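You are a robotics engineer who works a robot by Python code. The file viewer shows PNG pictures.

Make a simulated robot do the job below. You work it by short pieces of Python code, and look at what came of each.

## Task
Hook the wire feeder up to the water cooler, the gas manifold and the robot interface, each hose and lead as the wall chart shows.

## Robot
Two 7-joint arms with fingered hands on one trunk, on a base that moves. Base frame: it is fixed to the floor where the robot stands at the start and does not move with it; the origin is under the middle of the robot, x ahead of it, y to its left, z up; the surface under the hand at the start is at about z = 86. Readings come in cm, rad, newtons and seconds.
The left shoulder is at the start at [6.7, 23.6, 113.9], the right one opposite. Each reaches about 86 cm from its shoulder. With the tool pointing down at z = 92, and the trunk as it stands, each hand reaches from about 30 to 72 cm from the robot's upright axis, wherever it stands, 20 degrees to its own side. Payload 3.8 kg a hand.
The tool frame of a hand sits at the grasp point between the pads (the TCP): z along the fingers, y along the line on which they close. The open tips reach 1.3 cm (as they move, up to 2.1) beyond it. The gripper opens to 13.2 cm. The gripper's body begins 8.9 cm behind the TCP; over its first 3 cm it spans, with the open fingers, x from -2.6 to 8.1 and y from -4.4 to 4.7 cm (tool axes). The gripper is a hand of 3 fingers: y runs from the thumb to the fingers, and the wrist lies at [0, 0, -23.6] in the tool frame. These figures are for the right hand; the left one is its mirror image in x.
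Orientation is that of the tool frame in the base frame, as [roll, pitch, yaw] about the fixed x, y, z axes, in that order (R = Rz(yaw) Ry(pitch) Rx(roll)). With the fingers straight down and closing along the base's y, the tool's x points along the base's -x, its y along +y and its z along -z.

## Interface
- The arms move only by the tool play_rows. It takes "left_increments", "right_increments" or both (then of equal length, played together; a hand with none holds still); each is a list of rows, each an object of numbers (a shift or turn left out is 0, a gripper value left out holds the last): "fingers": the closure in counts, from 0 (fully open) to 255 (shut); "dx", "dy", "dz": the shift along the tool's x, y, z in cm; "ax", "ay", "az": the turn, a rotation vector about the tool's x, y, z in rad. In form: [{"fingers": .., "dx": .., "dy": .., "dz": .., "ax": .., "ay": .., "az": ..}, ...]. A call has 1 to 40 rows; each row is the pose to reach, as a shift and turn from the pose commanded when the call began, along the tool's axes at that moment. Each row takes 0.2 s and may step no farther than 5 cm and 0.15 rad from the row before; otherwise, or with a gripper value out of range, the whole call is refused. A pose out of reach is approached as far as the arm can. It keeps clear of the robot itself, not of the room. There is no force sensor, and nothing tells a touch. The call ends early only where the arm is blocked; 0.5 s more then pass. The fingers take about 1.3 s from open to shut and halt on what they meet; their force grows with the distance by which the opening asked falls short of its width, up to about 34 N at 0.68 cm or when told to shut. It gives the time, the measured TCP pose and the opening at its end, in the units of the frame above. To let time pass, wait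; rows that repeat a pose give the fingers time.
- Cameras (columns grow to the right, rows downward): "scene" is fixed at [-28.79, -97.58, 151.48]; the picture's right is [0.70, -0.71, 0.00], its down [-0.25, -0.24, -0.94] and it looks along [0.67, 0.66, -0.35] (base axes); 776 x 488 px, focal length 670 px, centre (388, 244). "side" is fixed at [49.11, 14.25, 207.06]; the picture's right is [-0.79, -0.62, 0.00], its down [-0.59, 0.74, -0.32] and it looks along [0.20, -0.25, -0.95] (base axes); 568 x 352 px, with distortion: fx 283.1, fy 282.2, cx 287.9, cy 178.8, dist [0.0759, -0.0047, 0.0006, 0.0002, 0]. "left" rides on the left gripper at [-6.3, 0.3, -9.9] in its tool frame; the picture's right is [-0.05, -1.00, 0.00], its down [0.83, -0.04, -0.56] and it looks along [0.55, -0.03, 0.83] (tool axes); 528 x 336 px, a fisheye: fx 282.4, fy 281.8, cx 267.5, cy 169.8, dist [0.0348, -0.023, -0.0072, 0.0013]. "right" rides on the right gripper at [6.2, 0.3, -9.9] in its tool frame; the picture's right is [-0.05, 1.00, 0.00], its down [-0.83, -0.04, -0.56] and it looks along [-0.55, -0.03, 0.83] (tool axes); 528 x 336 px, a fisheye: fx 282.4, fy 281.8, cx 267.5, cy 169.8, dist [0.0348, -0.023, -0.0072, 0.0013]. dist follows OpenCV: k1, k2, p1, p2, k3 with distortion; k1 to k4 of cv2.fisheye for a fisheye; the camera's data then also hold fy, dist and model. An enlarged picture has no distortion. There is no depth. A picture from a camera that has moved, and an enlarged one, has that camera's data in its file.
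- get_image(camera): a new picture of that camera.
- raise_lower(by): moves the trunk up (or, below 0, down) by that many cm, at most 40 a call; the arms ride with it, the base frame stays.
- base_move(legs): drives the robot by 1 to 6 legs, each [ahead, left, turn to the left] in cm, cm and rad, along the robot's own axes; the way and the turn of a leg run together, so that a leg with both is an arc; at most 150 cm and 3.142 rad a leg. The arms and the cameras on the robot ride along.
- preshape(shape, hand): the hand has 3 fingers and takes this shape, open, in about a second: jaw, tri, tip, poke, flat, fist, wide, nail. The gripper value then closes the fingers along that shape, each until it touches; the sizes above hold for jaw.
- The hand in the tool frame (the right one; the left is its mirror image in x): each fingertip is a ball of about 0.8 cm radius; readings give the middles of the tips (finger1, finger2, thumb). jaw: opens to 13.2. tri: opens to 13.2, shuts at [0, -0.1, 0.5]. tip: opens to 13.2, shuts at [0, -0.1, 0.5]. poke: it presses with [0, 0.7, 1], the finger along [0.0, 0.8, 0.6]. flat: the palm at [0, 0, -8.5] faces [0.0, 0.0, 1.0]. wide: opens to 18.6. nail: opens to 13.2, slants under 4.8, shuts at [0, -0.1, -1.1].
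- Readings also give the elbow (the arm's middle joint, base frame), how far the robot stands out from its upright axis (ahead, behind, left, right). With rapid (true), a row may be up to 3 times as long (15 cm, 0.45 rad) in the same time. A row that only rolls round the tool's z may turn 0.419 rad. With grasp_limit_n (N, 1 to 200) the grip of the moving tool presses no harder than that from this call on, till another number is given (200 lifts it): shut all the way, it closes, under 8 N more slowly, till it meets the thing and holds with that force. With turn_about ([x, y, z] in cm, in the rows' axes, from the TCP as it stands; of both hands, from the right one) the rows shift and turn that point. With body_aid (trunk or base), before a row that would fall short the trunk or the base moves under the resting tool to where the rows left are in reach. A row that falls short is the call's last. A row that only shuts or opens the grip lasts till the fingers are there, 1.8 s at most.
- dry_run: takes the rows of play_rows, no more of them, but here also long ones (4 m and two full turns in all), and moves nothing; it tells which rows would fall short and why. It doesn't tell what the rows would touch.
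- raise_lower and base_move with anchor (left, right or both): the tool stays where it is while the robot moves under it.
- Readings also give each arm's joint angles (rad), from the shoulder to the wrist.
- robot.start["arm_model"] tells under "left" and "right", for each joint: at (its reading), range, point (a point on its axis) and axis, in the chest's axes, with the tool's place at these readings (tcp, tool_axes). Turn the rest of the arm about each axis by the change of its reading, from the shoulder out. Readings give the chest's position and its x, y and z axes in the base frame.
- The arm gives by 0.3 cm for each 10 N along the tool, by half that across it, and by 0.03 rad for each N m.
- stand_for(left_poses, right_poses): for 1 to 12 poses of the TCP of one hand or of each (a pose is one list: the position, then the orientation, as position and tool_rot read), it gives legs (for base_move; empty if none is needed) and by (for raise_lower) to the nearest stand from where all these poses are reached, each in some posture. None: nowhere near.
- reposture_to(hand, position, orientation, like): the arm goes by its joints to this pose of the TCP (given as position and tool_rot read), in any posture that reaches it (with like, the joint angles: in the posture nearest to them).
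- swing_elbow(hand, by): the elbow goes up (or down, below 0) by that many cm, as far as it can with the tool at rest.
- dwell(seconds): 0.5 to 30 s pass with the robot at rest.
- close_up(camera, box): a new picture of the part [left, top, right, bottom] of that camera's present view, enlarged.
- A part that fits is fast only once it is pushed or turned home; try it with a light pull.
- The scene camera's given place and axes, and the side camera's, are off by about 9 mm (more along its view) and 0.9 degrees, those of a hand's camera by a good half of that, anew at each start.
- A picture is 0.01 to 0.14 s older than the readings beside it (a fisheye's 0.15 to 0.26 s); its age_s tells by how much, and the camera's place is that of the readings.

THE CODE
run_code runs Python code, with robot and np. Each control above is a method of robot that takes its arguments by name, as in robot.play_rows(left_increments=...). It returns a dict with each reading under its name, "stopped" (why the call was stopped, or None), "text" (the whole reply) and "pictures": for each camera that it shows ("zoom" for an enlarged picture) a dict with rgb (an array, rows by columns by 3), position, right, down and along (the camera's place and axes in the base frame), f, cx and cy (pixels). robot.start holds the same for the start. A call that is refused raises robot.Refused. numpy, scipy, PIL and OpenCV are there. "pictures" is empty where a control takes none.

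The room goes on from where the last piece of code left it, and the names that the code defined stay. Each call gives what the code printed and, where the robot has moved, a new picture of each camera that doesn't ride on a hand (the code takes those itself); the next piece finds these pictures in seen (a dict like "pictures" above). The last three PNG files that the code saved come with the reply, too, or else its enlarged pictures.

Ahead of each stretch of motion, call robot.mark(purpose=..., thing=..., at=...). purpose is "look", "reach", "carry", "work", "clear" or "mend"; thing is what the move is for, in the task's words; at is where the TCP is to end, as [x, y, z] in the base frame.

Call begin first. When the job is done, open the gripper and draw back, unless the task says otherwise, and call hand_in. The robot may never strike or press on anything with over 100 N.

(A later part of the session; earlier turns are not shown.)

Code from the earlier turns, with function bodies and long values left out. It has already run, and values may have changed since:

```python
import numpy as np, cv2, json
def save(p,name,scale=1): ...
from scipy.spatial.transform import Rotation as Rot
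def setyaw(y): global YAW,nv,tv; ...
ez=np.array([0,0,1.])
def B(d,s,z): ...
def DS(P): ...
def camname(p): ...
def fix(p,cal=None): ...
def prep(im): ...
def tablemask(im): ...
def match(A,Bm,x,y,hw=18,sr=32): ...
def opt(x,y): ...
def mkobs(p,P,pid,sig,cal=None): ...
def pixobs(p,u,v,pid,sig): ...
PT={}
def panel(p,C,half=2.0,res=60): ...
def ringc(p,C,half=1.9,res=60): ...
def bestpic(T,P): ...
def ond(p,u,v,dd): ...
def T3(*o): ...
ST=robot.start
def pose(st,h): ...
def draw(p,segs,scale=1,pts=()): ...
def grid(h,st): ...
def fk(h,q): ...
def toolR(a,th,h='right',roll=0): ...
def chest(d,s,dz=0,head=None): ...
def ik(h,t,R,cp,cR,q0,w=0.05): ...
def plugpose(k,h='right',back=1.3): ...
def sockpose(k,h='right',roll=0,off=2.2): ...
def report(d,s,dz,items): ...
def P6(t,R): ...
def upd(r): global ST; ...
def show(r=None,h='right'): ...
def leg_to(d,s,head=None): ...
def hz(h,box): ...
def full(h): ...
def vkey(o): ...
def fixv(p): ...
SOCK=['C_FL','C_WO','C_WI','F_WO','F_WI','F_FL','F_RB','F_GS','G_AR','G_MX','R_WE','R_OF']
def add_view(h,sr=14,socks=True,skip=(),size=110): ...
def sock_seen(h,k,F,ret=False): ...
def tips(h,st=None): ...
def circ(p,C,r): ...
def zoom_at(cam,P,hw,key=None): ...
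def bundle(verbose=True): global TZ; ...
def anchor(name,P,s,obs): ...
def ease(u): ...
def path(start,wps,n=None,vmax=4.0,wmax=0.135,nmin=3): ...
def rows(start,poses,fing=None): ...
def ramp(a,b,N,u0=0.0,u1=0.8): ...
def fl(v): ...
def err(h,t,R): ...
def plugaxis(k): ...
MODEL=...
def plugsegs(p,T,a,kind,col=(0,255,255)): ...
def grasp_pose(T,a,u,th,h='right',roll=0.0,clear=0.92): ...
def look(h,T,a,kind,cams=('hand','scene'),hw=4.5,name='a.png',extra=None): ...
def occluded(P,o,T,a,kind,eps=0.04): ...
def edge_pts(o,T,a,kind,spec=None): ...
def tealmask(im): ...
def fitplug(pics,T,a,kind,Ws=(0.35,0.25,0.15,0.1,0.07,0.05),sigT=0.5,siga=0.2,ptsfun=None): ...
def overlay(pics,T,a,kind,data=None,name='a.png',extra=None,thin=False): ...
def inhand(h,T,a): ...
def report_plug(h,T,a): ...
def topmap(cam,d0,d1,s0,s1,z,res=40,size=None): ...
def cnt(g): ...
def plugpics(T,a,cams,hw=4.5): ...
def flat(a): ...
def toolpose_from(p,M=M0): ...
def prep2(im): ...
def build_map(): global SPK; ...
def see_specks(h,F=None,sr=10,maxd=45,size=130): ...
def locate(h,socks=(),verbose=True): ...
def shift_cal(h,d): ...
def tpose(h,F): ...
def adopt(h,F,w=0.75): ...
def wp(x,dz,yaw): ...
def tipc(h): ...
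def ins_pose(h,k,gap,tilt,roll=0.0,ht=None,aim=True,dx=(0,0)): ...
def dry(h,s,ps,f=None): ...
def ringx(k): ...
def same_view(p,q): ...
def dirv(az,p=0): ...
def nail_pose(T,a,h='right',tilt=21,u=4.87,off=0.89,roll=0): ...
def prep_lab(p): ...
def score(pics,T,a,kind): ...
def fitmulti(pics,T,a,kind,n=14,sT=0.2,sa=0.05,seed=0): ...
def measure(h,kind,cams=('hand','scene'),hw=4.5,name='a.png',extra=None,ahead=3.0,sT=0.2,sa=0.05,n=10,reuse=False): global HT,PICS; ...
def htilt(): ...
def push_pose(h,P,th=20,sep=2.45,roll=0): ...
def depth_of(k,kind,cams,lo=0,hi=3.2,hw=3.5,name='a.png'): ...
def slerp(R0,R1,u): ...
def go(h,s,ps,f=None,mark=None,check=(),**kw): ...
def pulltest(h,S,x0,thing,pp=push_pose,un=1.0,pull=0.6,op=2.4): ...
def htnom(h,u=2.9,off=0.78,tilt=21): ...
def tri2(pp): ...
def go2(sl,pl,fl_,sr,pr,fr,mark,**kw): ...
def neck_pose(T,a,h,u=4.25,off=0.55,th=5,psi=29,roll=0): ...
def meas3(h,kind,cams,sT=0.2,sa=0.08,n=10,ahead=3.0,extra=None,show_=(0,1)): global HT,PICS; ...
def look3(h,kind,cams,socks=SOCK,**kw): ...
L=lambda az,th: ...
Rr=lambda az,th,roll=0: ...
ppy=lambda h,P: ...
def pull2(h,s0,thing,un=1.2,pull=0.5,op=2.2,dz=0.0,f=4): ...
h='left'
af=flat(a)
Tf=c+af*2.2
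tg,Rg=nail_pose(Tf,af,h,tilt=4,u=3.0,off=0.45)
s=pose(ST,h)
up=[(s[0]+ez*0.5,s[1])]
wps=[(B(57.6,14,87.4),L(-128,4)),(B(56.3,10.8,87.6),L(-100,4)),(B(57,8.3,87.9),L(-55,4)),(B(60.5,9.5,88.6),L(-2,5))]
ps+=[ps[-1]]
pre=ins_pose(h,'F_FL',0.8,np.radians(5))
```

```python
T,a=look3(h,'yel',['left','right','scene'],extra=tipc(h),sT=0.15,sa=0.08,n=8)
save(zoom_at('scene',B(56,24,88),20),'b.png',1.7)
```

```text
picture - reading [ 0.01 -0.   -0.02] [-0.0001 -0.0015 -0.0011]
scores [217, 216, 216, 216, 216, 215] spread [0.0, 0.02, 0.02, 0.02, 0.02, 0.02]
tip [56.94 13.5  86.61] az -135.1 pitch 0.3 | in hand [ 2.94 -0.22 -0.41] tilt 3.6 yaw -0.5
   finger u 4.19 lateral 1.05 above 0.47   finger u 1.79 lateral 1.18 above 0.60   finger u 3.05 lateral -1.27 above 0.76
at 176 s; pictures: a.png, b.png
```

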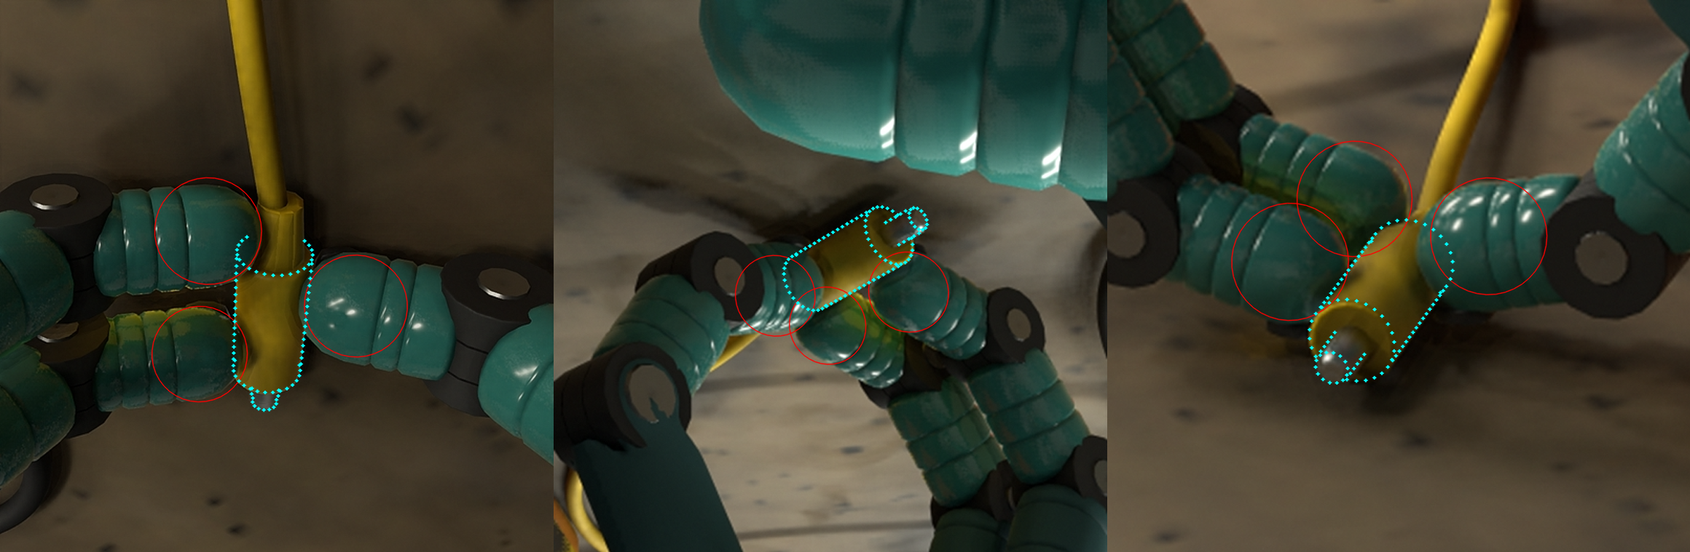

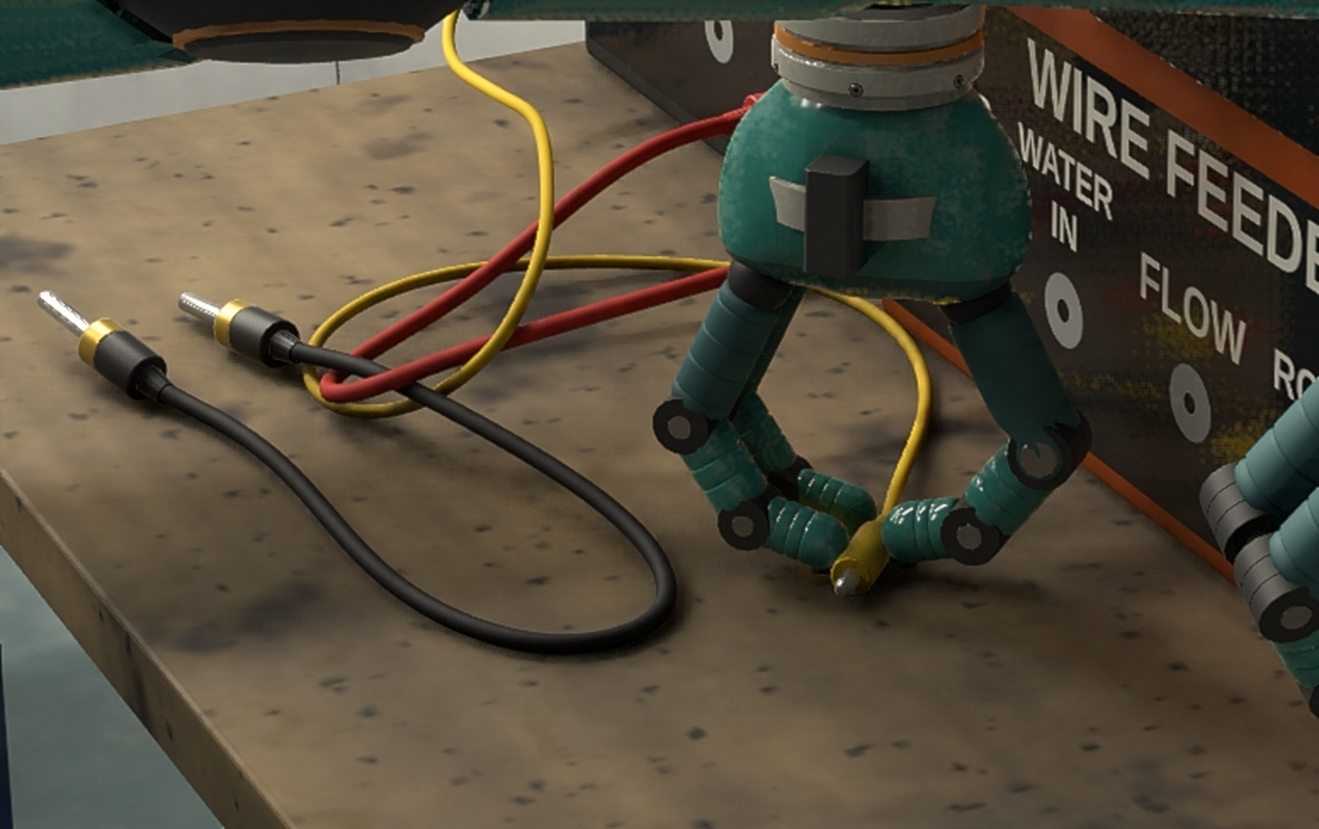

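```python
s=pose(ST,h); RL=np.radians(-12); LR=lambda az,th,ro:toolR(dirv(az,0),np.radians(th),'left',np.radians(ro))
up=[(s[0]+ez*0.5,s[1])]
wps=[(B(57.6,14,87.4),L(-128,4)),(B(56.3,10.8,87.6),L(-100,4)),(B(57,8.3,87.9),LR(-55,4,-2)),(B(60.5,9.5,88.8),LR(-2,5,-9))]
ps=up+path(up[-1],wps,vmax=2.0,wmax=0.145); ps+=[ps[-1]]; print(len(ps))
pre=ins_pose(h,'F_FL',0.8,np.radians(5),RL)
r=go(h,s,ps,None,mark=('carry','yellow lead, second plug, to wire feeder FLOW',pre[0]),check=[pre,ins_pose(h,'F_FL',-0.8,np.radians(5),RL)])
```

```text
24
t=180.9 left stopped: None DS [60.62  9.51 88.75] gap 0.5 q [ 1.95  0.14 -1.33  0.94 -1.58  1.34  2.75] elbow [ 45.  40. 113.] tips [[-1.2, 0.87, -1.14], [1.21, 0.98, -1.12], [0.06, -1.3, -1.22]]
([0.12, 0.01, -0.05], [-0.0039, 0.0013, -0.006])
at 181 s; pictures: scene, side
```

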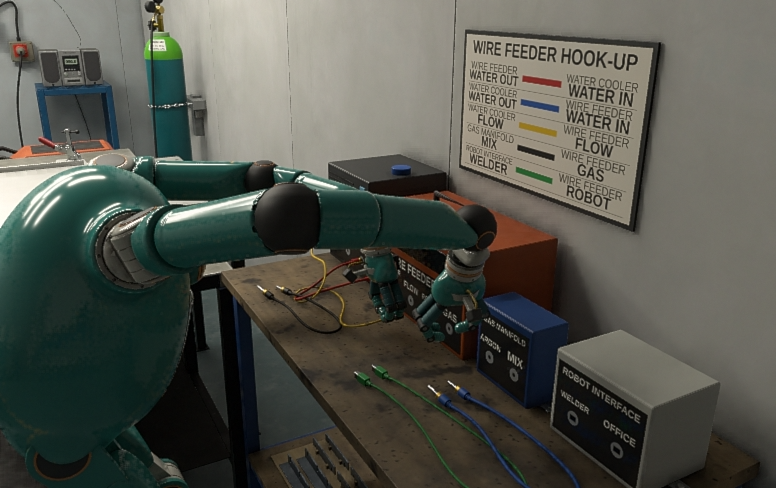

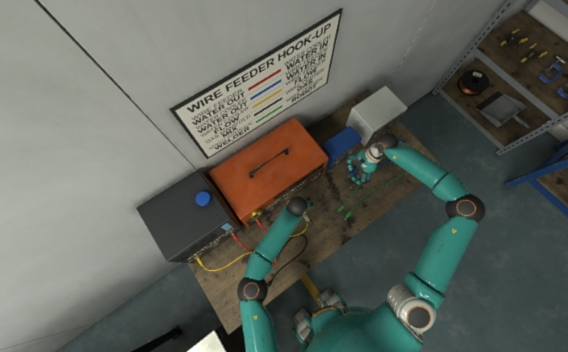

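```python
T,a=look3(h,'yel',['left','right','scene'],extra=tipc(h),sT=0.15,sa=0.08,n=8)
save(zoom_at('scene',B(56,24,88),20),'b.png',1.7)
```

```text
picture - reading [-0.17 -0.23  0.04] [ 0.0033  0.0041 -0.0037]
scores [124, 120, 119, 118, 118, 117] spread [0.0, 0.34, 0.36, 0.36, 0.37, 0.38]
tip [63.74  9.34 89.4 ] az -5.9 pitch 4.1 | in hand [ 3.29 -0.03 -0.35] tilt 1.5 yaw 4.2
   finger u 4.43 lateral 1.22 above 0.68   finger u 2.02 lateral 1.15 above 0.72   finger u 3.33 lateral -1.03 above 0.79
at 181 s; pictures: a.png, b.png
```

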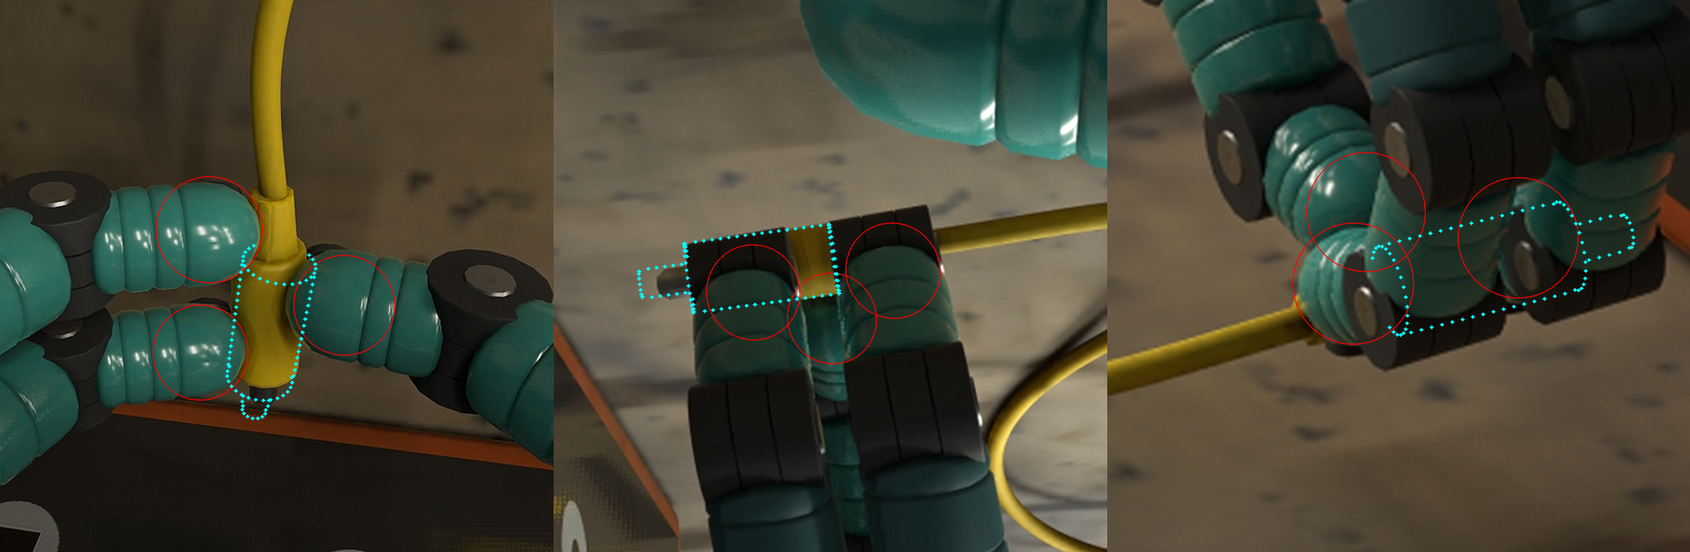

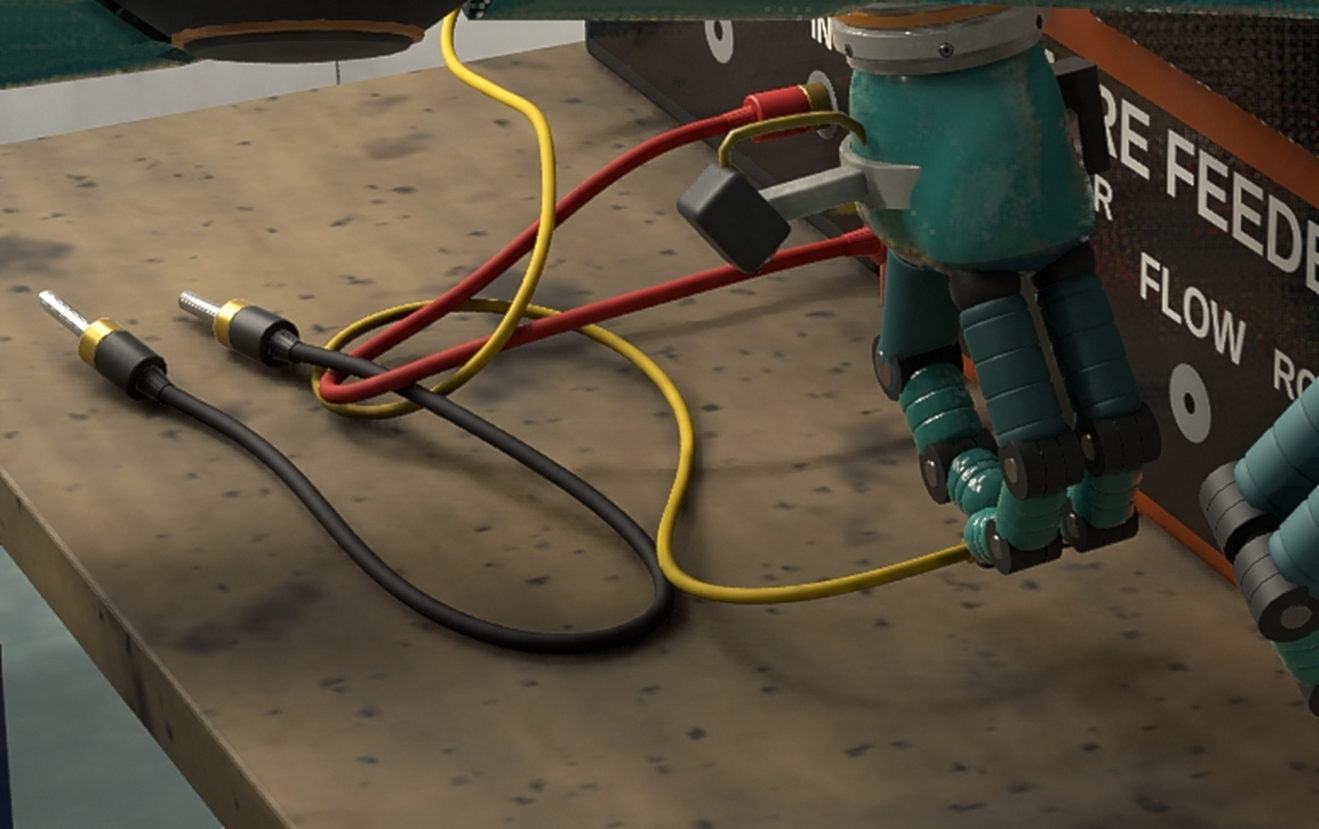

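```python
HT=(np.array([2.95,-0.15,-0.4]),np.array([np.cos(0.05),-0.02,np.sin(0.05)]))
ST['left_position']=r['left_position']
s=ps[-1]; pre=ins_pose(h,'F_FL',0.6,np.radians(4.5),RL)
ps=path(s,[(pre[0]-nv*1.0-ez*0.2-tv*0.2,pre[1]),pre],n=6)+[pre,pre]
r=go(h,s,ps,None,mark=('carry','yellow lead, second plug, to wire feeder FLOW'),check=[ins_pose(h,'F_FL',-0.8,np.radians(4.5),RL)])
```

```text
t=182.6 left stopped: None DS [63.91 11.38 90.14] gap 0.5 q [ 1.94  0.18 -1.3   0.88 -1.55  1.33  2.65] elbow [ 46.  42. 114.] tips [[-1.2, 0.87, -1.14], [1.21, 0.98, -1.12], [0.06, -1.3, -1.22]]
([0.1, -0.06, -0.22], [-0.0005, 0.001, -0.0048])
at 183 s; pictures: scene, side
```

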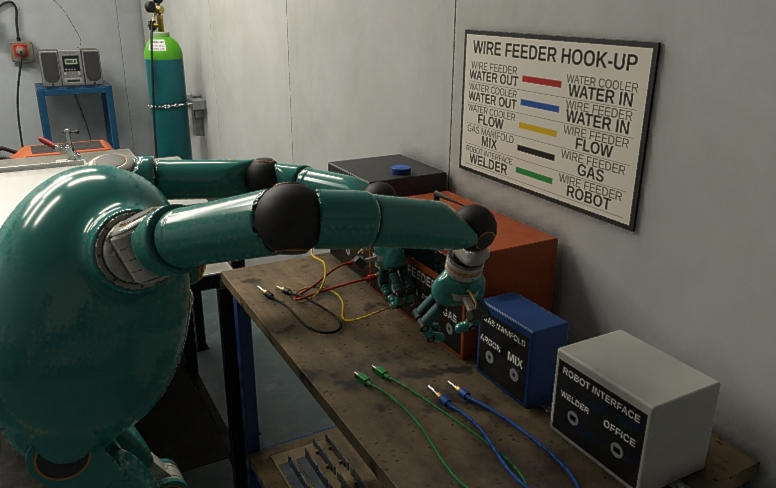

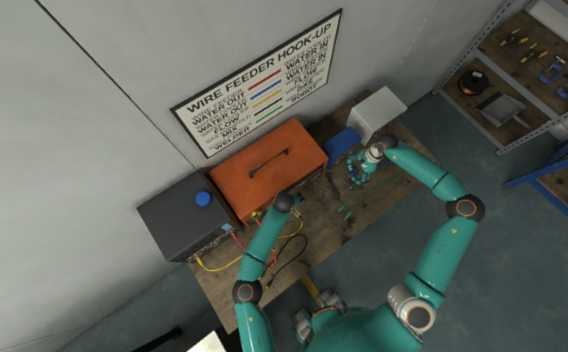

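```python
T,a=look3(h,'yel',['left','right','scene'],extra=ringx('F_FL'),sT=0.12,sa=0.04,n=8,ahead=1.8); print(DS(T)-DS(PT['F_FL']))
```

```text
picture - reading [-0.12 -0.1   0.1 ] [0.0008 0.0011 0.0017]
scores [126, 126, 126, 125, 125, 125] spread [0.0, 0.0, 0.0, 0.01, 0.01, 0.01]
tip [66.78 11.62 90.77] az 1.4 pitch 2.5 | in hand [ 2.99 -0.26 -0.38] tilt 1.6 yaw -2.3
   finger u 4.25 lateral 0.96 above 0.65   finger u 1.85 lateral 1.17 above 0.69   finger u 2.91 lateral -1.15 above 0.76
[-0.54835281 -0.04822341 -0.20263596]
at 183 s; pictures: a.png
```

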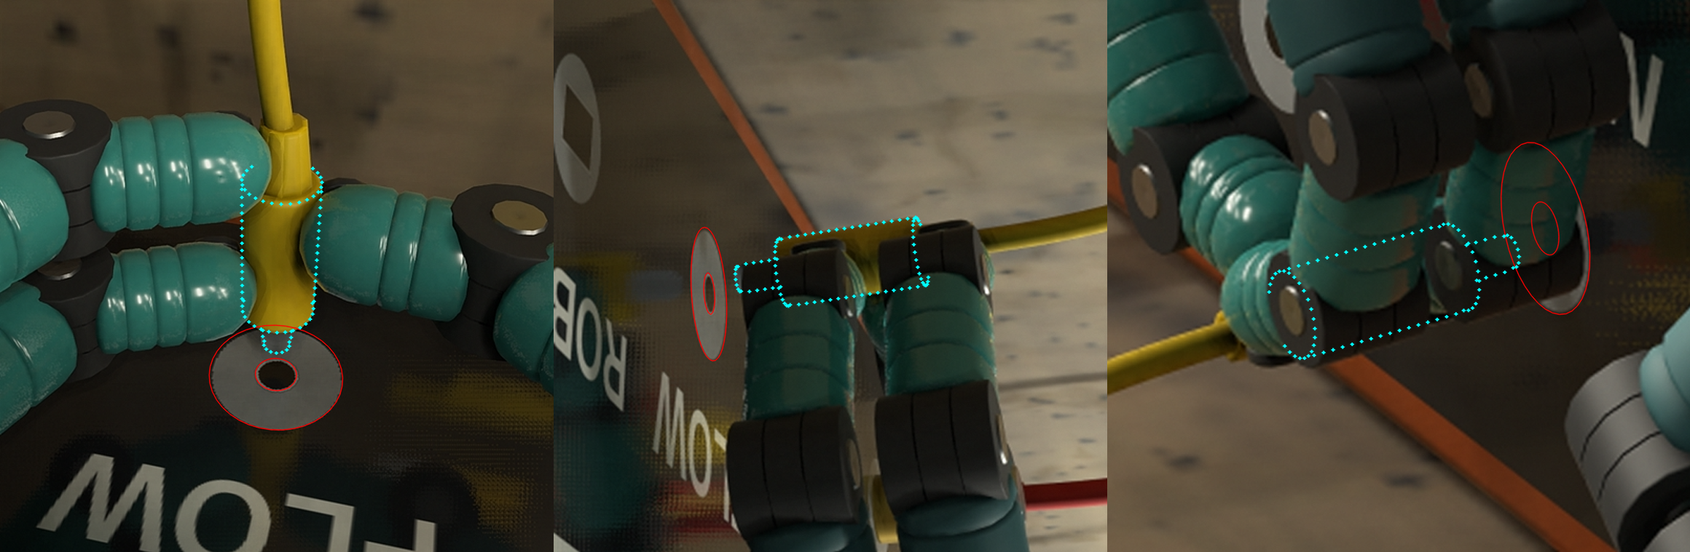

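```python
s=pose(ST,h); th=np.radians(4.0); S=PT['F_FL']
ps=[ins_pose(h,'F_FL',g,th,RL,dx=(0.01,0.02)) for g in (0.45,0.3,0.15,-0.05,-0.25,-0.45,-0.6,-0.6)]
r=go(h,s,ps,None,mark=('work','yellow lead, second plug, into wire feeder FLOW')); s0=ps[-1]
```

```text
t=184.4 left stopped: None DS [64.88 11.44 90.58] gap 0.49 q [ 1.95  0.15 -1.28  0.78 -1.53  1.35  2.56] elbow [ 46.  40. 114.] tips [[-1.2, 0.87, -1.14], [1.21, 0.98, -1.12], [0.06, -1.3, -1.22]]
([-0.08, 0.03, 0.13], [0.0054, 0.0054, -0.0015])
at 184 s; pictures: scene, side
```

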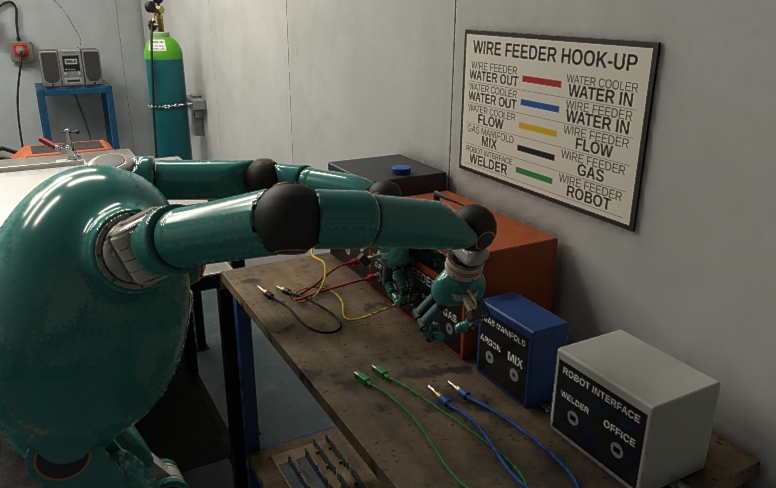

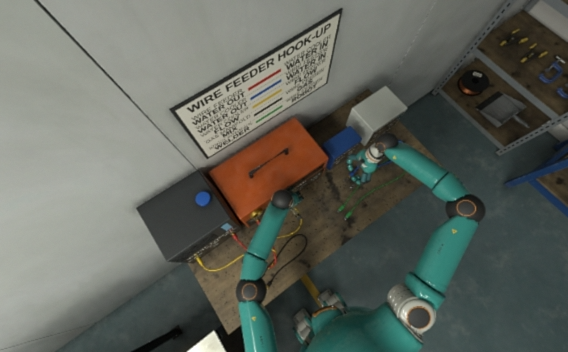

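```python
HT=(HT[0]-HT[1]*0.15,HT[1])
T,a=look3(h,'yel',['left','right','scene'],extra=ringx('F_FL'),sT=0.12,sa=0.04,n=8,ahead=1.8); print(DS(T)-DS(PT['F_FL']))
```

```text
picture - reading [-0.2  -0.13 -0.07] [-0.0003  0.0003  0.0004]
scores [141, 141, 141, 141, 141, 141] spread [0.0, 0.0, 0.0, 0.0, 0.01, 0.0]
tip [67.52 11.69 90.97] az 2.3 pitch 2.9 | in hand [ 2.8  -0.36 -0.32] tilt 0.4 yaw -3.9
   finger u 4.08 lateral 0.95 above 0.79   finger u 1.69 lateral 1.22 above 0.79   finger u 2.68 lateral -1.13 above 0.88
[ 0.1950647   0.02333526 -0.00081198]
at 184 s; pictures: a.png
```

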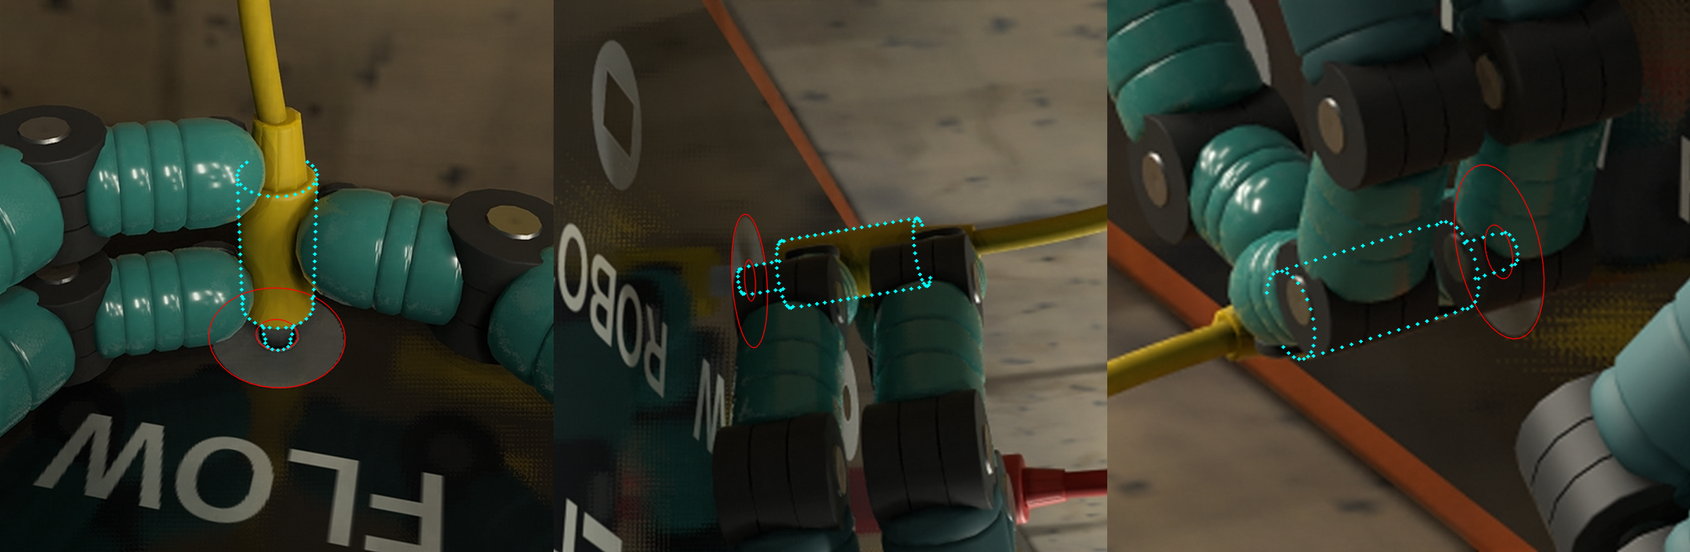

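```python
s=pose(ST,h); R4=L(0,4)
Tt=B(64.3,11.7,86.59); dn=(Tt-R4@HT[0],R4); dn=(dn[0]-ez*0.03,R4)
ps=path(s,[(s[0]-nv*1.3,s[1]),(dn[0]+ez*1.5+nv*0.6,slerp(s[1],R4,0.9)),dn],n=8)+[dn]
r=go(h,s,ps,None,mark=('mend','yellow lead, second plug: take it deeper'))
```

```text
t=186.5 left stopped: None DS [61.82 11.41 86.22] gap 0.49 q [ 1.96  0.01 -1.4   0.71 -1.59  1.43  2.68] elbow [ 44.  37. 113.] tips [[-1.2, 0.87, -1.14], [1.17, 1.0, -1.01], [0.06, -1.3, -1.22]]
([0.29, 0.07, 0.18], [-0.0026, -0.0102, -0.0021])
at 187 s; pictures: scene, side
```

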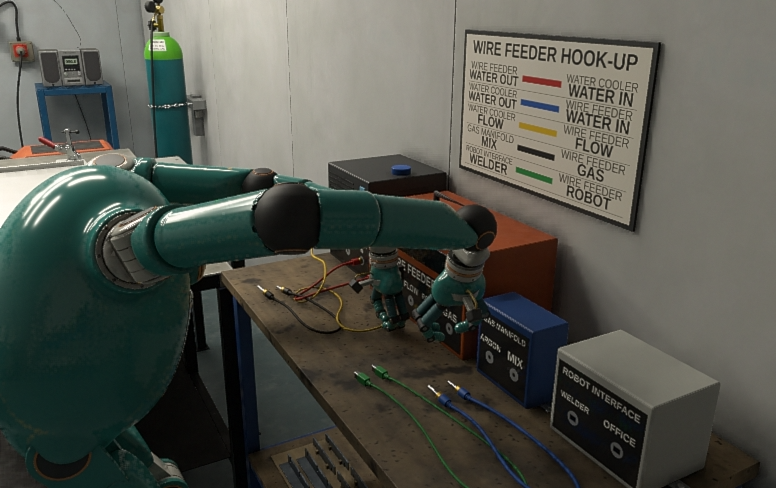

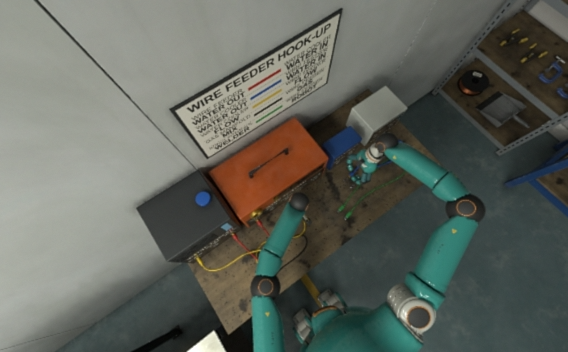

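```python
T,a=look3(h,'yel',['left','right','scene'],extra=tipc(h),sT=0.12,sa=0.04,n=8,ahead=2.5); print([DS(t).round(2) for t in tips(h)])
```

```text
picture - reading [-0.13 -0.14 -0.03] [0.0005 0.002  0.0004]
scores [92, 91, 91, 91, 90, 88] spread [0.0, 0.02, 0.02, 0.02, 0.13, 0.06]
tip [64.53 11.58 86.61] az 2.5 pitch 0.3 | in hand [ 2.84 -0.28 -0.19] tilt 4.2 yaw -2.6
   finger u 4.14 lateral 0.96 above 0.64   finger u 1.78 lateral 1.20 above 0.69   finger u 2.79 lateral -1.15 above 0.82
[array([60.43, 10.44, 87.24]), array([62.81, 10.3 , 87.3 ]), array([61.69, 12.61, 87.41])]
at 187 s; pictures: a.png
```

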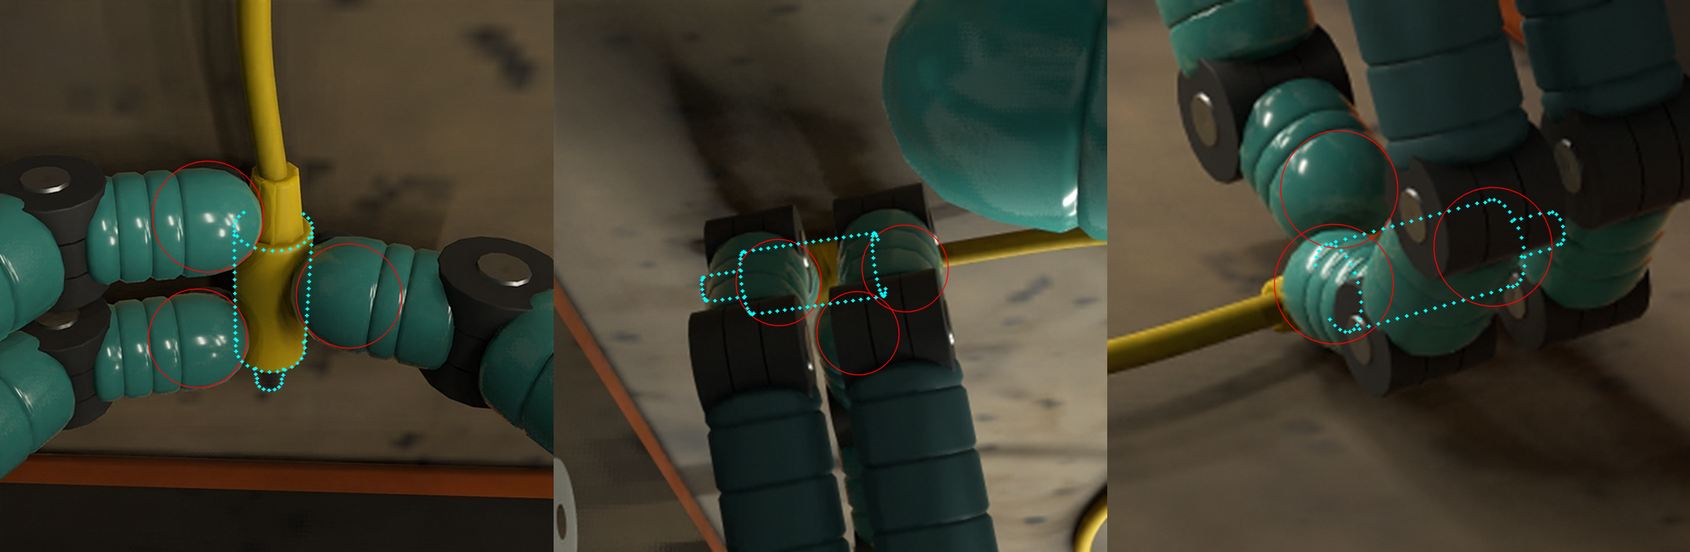

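```python
s=pose(ST,h); R5=Rot.from_rotvec(nv*np.radians(-1.5)).as_matrix()@s[1]
p=(s[0]-ez*0.55-nv*0.08+tv*0.05,R5)
robot.mark(purpose='mend',thing='yellow lead, second plug: take it deeper',at=fl(p[0]))
r=upd(robot.play_rows(left_increments=rows(s,[(s[0]-ez*0.03,s[1]),(s[0]-ez*0.25,R5),p,p,p],[cnt(1.15)]*5),grasp_limit_n=20)); show(r,h); print(err(h,*p))
r=upd(robot.play_rows(left_increments=[{'fingers':255}],grasp_limit_n=6)); show(r,h); print(err(h,*p)); s0=p
HT=inhand(h,T,a)
```

```text
t=188.6 left stopped: None DS [61.63 11.55 85.73] gap 1.2 q [ 1.94  0.04 -1.4   0.76 -1.59  1.4   2.69] elbow [ 45.  38. 112.] tips [[-1.2, 1.38, -1.17], [1.11, 1.46, -0.99], [0.05, -1.55, -1.29]]
([-0.01, 0.2, 0.09], [0.0023, 0.005, 0.0021])
t=189.5 left stopped: None DS [61.61 11.49 85.72] gap 0.75 q [ 1.94  0.04 -1.39  0.76 -1.59  1.4   2.69] elbow [ 44.  37. 112.] tips [[-1.17, 1.18, -1.16], [1.15, 1.08, -1.14], [-0.04, -1.2, -1.21]]
([-0.04, 0.14, 0.08], [0.0023, 0.005, 0.0021])
at 190 s; pictures: scene, side
```

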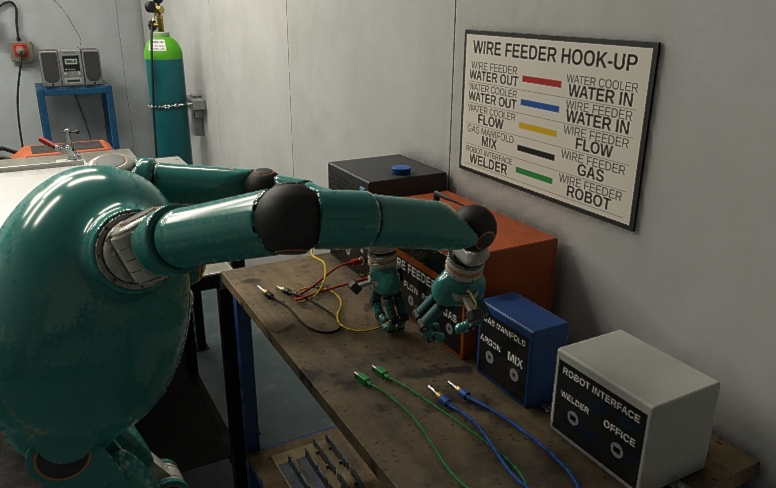

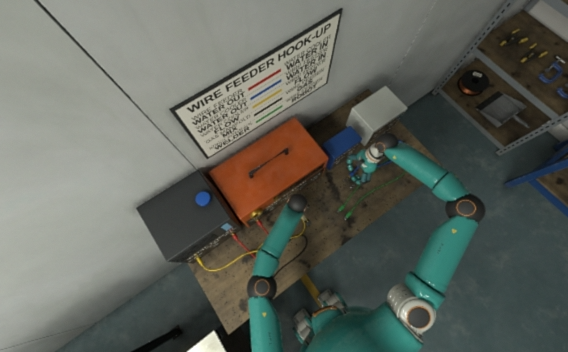

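```python
T,a=look3(h,'yel',['left','right','scene'],extra=tipc(h),sT=0.12,sa=0.05,n=8,ahead=2.5); print([DS(t).round(2) for t in tips(h)])
```

```text
picture - reading [-0.   -0.12 -0.01] [-0.0002  0.0002 -0.0024]
scores [124, 123, 123, 122, 105, 102] spread [0.0, 0.01, 0.02, 0.0, 0.19, 0.2]
tip [64.74 11.7  86.54] az 4.7 pitch -1.6 | in hand [ 3.19 -0.27 -0.59] tilt 5.8 yaw -4.8
   finger u 4.50 lateral 1.07 above 0.11   finger u 2.19 lateral 1.17 above 0.33   finger u 3.19 lateral -1.20 above 0.30
[array([60.35, 10.25, 86.81]), array([62.66, 10.36, 86.96]), array([61.47, 12.64, 86.88])]
at 193 s; pictures: a.png
```

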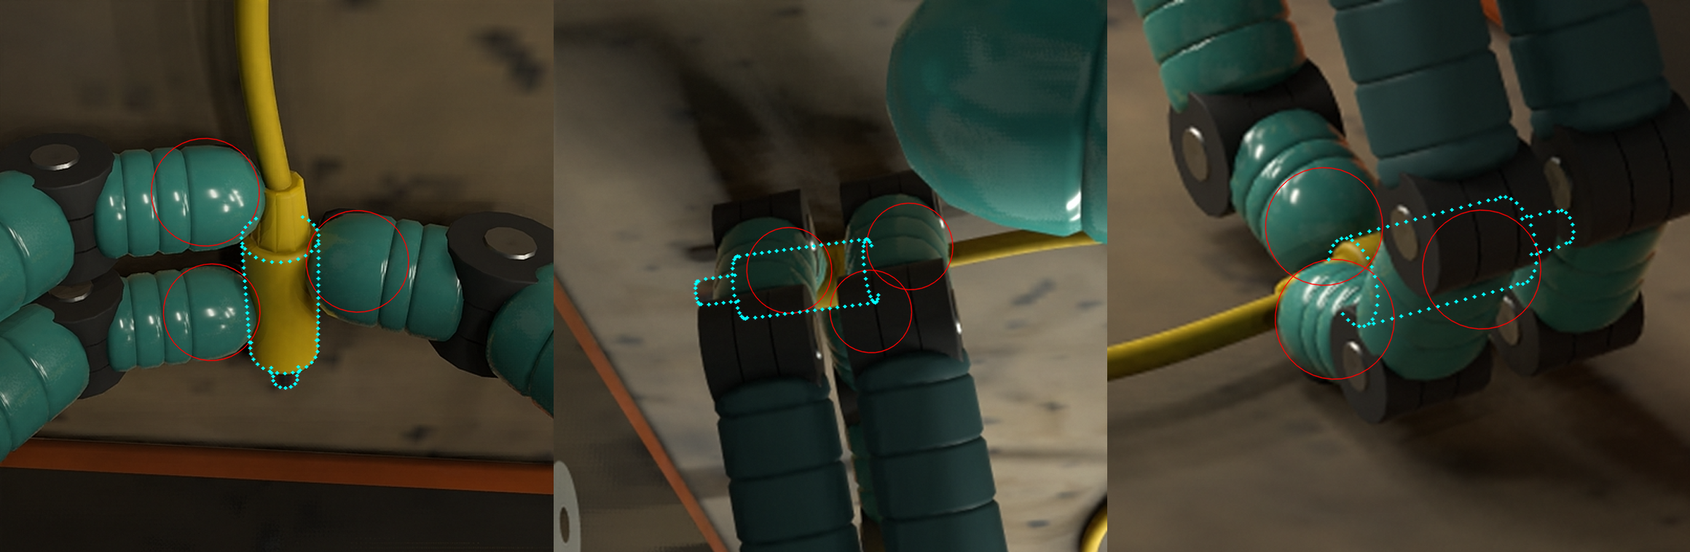

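```python
HT=(np.array([3.12,-0.25,-0.6]),np.array([np.cos(0.07),-0.065,np.sin(0.07)])); HT=(HT[0],HT[1]/np.linalg.norm(HT[1]))
s=pose(ST,h); s=(s[0]-ez*0.08,s[1]); th=np.radians(4.5)
pre=ins_pose(h,'F_FL',0.4,th,RL)
ps=[(s[0]+ez*0.5,s[1])]; ps+=path(ps[0],[(pre[0]-nv*1.2-ez*0.7,pre[1]),pre],n=7)+[pre,pre]
r=go(h,s,ps,None,mark=('carry','yellow lead, second plug, to wire feeder FLOW'),check=[ins_pose(h,'F_FL',-0.9,th,RL)],grasp_limit_n=6)
```

```text
t=197.2 left stopped: None DS [64.01 11.54 90.03] gap 0.67 q [ 1.93  0.19 -1.3   0.89 -1.55  1.32  2.61] elbow [ 46.  42. 114.] tips [[-1.17, 1.18, -1.16], [1.18, 1.17, -0.93], [-0.04, -1.2, -1.21]]
([0.16, 0.1, -0.12], [-0.0054, 0.0076, 0.0047])
at 197 s; pictures: scene, side
```

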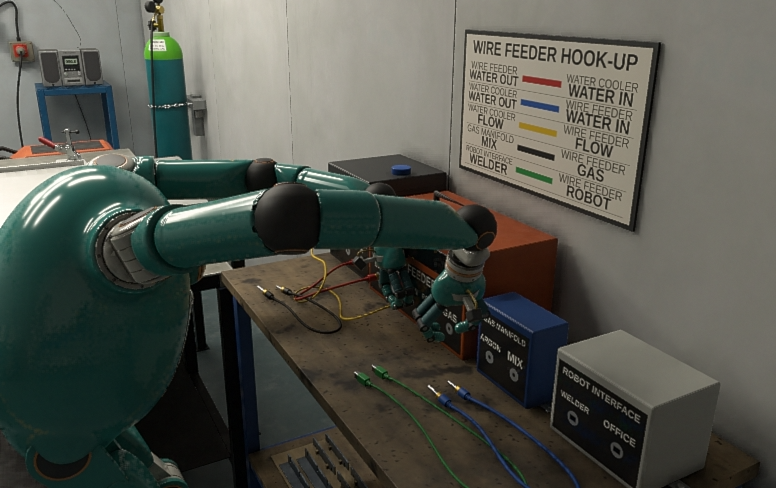

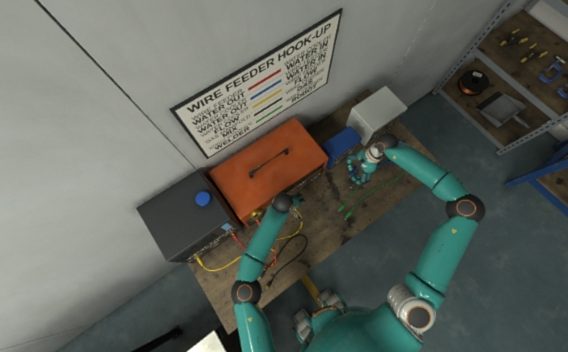

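```python
T,a=look3(h,'yel',['left','right','scene'],extra=ringx('F_FL'),sT=0.12,sa=0.05,n=8,ahead=1.8); print(DS(T)-DS(PT['F_FL']))
```

```text
picture - reading [-0.06 -0.08 -0.04] [ 0.0003 -0.0023  0.0003]
scores [124, 124, 123, 123, 123, 123] spread [0.0, 0.0, 0.03, 0.03, 0.03, 0.03]
tip [67.1  11.76 90.75] az 1.5 pitch -1.2 | in hand [ 3.17 -0.29 -0.56] tilt 4.9 yaw -5.1
   finger u 4.49 lateral 1.07 above 0.21   finger u 2.14 lateral 1.27 above 0.18   finger u 3.16 lateral -1.19 above 0.37
[-0.2261183   0.09453082 -0.22286453]
at 197 s; pictures: a.png
```

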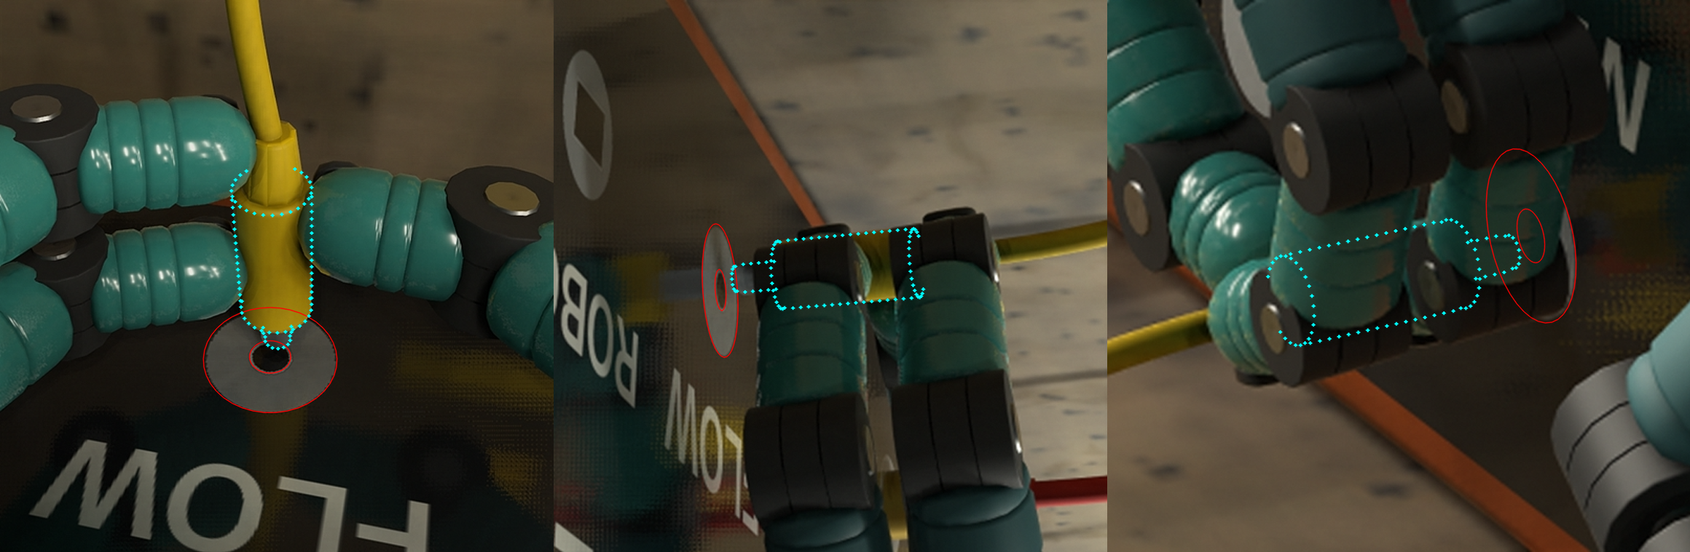

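```python
s=pose(ST,h); th=np.radians(5.0)
ps=[ins_pose(h,'F_FL',g,th,RL,dx=(0.02,0.01)) for g in (0.25,0.2,0.05,-0.12,-0.2)]
r=go(h,s,ps,None,mark=('work','yellow lead, second plug, into wire feeder FLOW')); s0=ps[-1]
pp=[(s0[0]+nv*x,s0[1]) for x in (0.15,0.45,0.75,0.95,0.95)]
r=go(h,s0,pp,[255]*5,grasp_limit_n=14); s0=pp[-1]
```

```text
t=198.5 left stopped: None DS [64.35 11.64 90.16] gap 0.67 q [ 1.94  0.19 -1.3   0.88 -1.56  1.32  2.58] elbow [ 46.  42. 114.] tips [[-1.17, 1.18, -1.16], [1.18, 1.17, -0.93], [-0.04, -1.2, -1.21]]
([-0.04, 0.15, -0.0], [0.0009, -0.0042, -0.0018])
t=199.5 left stopped: None DS [64.91 11.38 90.05] gap 0.55 q [ 1.94  0.17 -1.3   0.82 -1.55  1.32  2.54] elbow [ 46.  41. 113.] tips [[-1.17, 1.18, -1.16], [1.17, 1.02, -1.08], [-0.04, -1.2, -1.21]]
([-0.44, -0.12, -0.11], [0.003, -0.0024, -0.0036])
at 200 s; pictures: scene, side
```

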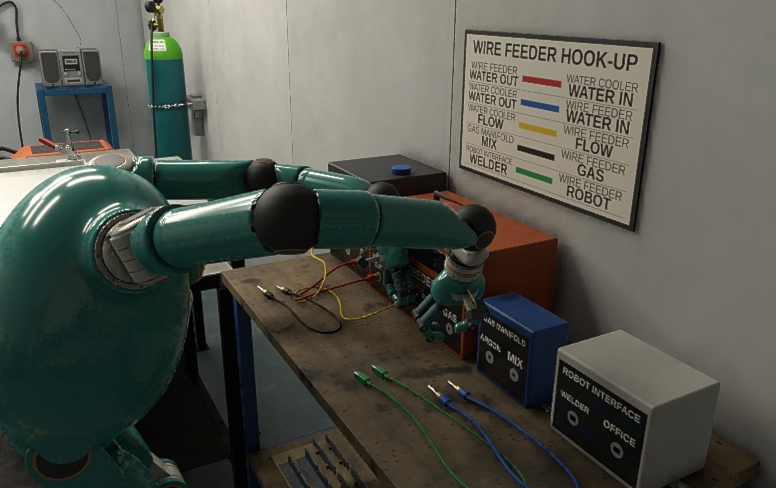

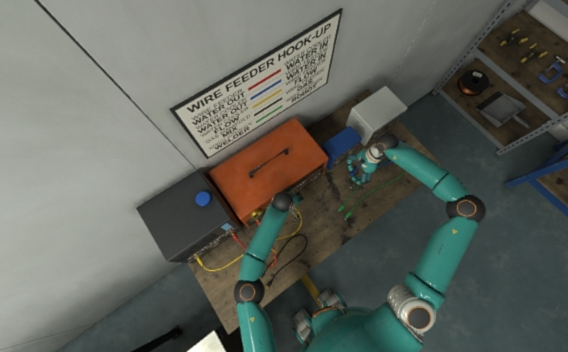

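```python
HT=inhand(h,S+nv*0.55,nv)
T,a=look3(h,'yel',['left','right','scene'],extra=ringx('F_FL'),sT=0.15,sa=0.05,n=10,ahead=1.8); print(DS(T)-DS(PT['F_FL']))
```

```text
picture - reading [-0.22  0.01  0.08] [-0.0001 -0.0008  0.0007]
scores [113, 112, 111, 111, 108, 108] spread [0.0, 0.66, 0.69, 0.68, 0.74, 0.6]
tip [68.07 11.59 90.49] az -0.2 pitch -7.5 | in hand [ 3.33 -0.44 -0.12] tilt 12.5 yaw -6.6
   finger u 4.77 lateral 1.07 above 0.02   finger u 2.47 lateral 1.17 above 0.43   finger u 3.41 lateral -1.16 above 0.36
[ 0.74625248 -0.07098086 -0.48356253]
at 200 s; pictures: a.png
```

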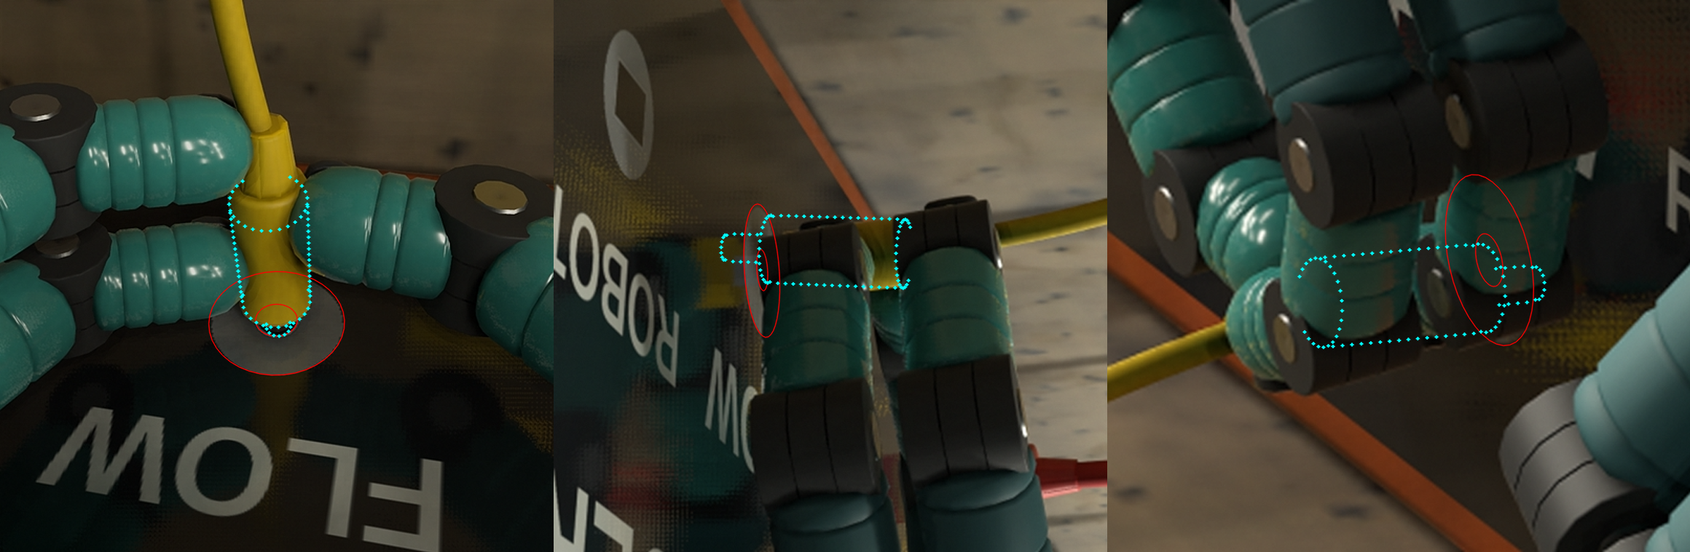

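```python
import time
h='left'
F=locate('left',socks=SOCK); adopt('left',F); locate('right')
x=depth_of('F_FL','yel',['left','right'],hi=1.1)
print(DS(s0[0]).round(2), DS(pose(ST,'left')[0]).round(2)); print(MODEL)
```

```text
located left specks 64 socks 1 inliers 63 med 0.62 corr [-0.1597, -0.1667, -0.0042, 0.0007, 0.0012, -0.0003]
picture - reading [-0.05  0.    0.02] [ 0.     -0.0005  0.0008]
located right specks 69 socks 0 inliers 57 med 1.00 corr [0.0264, 0.0644, -0.1426, -0.0014, -0.0005, 0.0008]
left depth 0.30 score 57
right depth 1.06 score 53
depth 0.34 of 0.90
[65.35 11.5  90.16] [64.7  11.39 90.12]
{'hose': [(0.0, 0.27, 2.87, 0.27), (2.87, 0.8, 3.72, 0.8), (3.72, 0.8, 5.46, 0.8), (5.46, 0.47, 6.35, 0.37)], 'yel': [(0, 0.25, 0.9, 0.25), (0.9, 0.61, 3.5, 0.61), (3.5, 0.44, 4.5, 0.33)], 't': [(0, 0.25, 0.95, 0.25), (0.95, 0.64, 3.6500000000000004, 0.64), (3.6500000000000004, 0.44, 4.65, 0.33)]}
at 200 s; pictures: a.png
```

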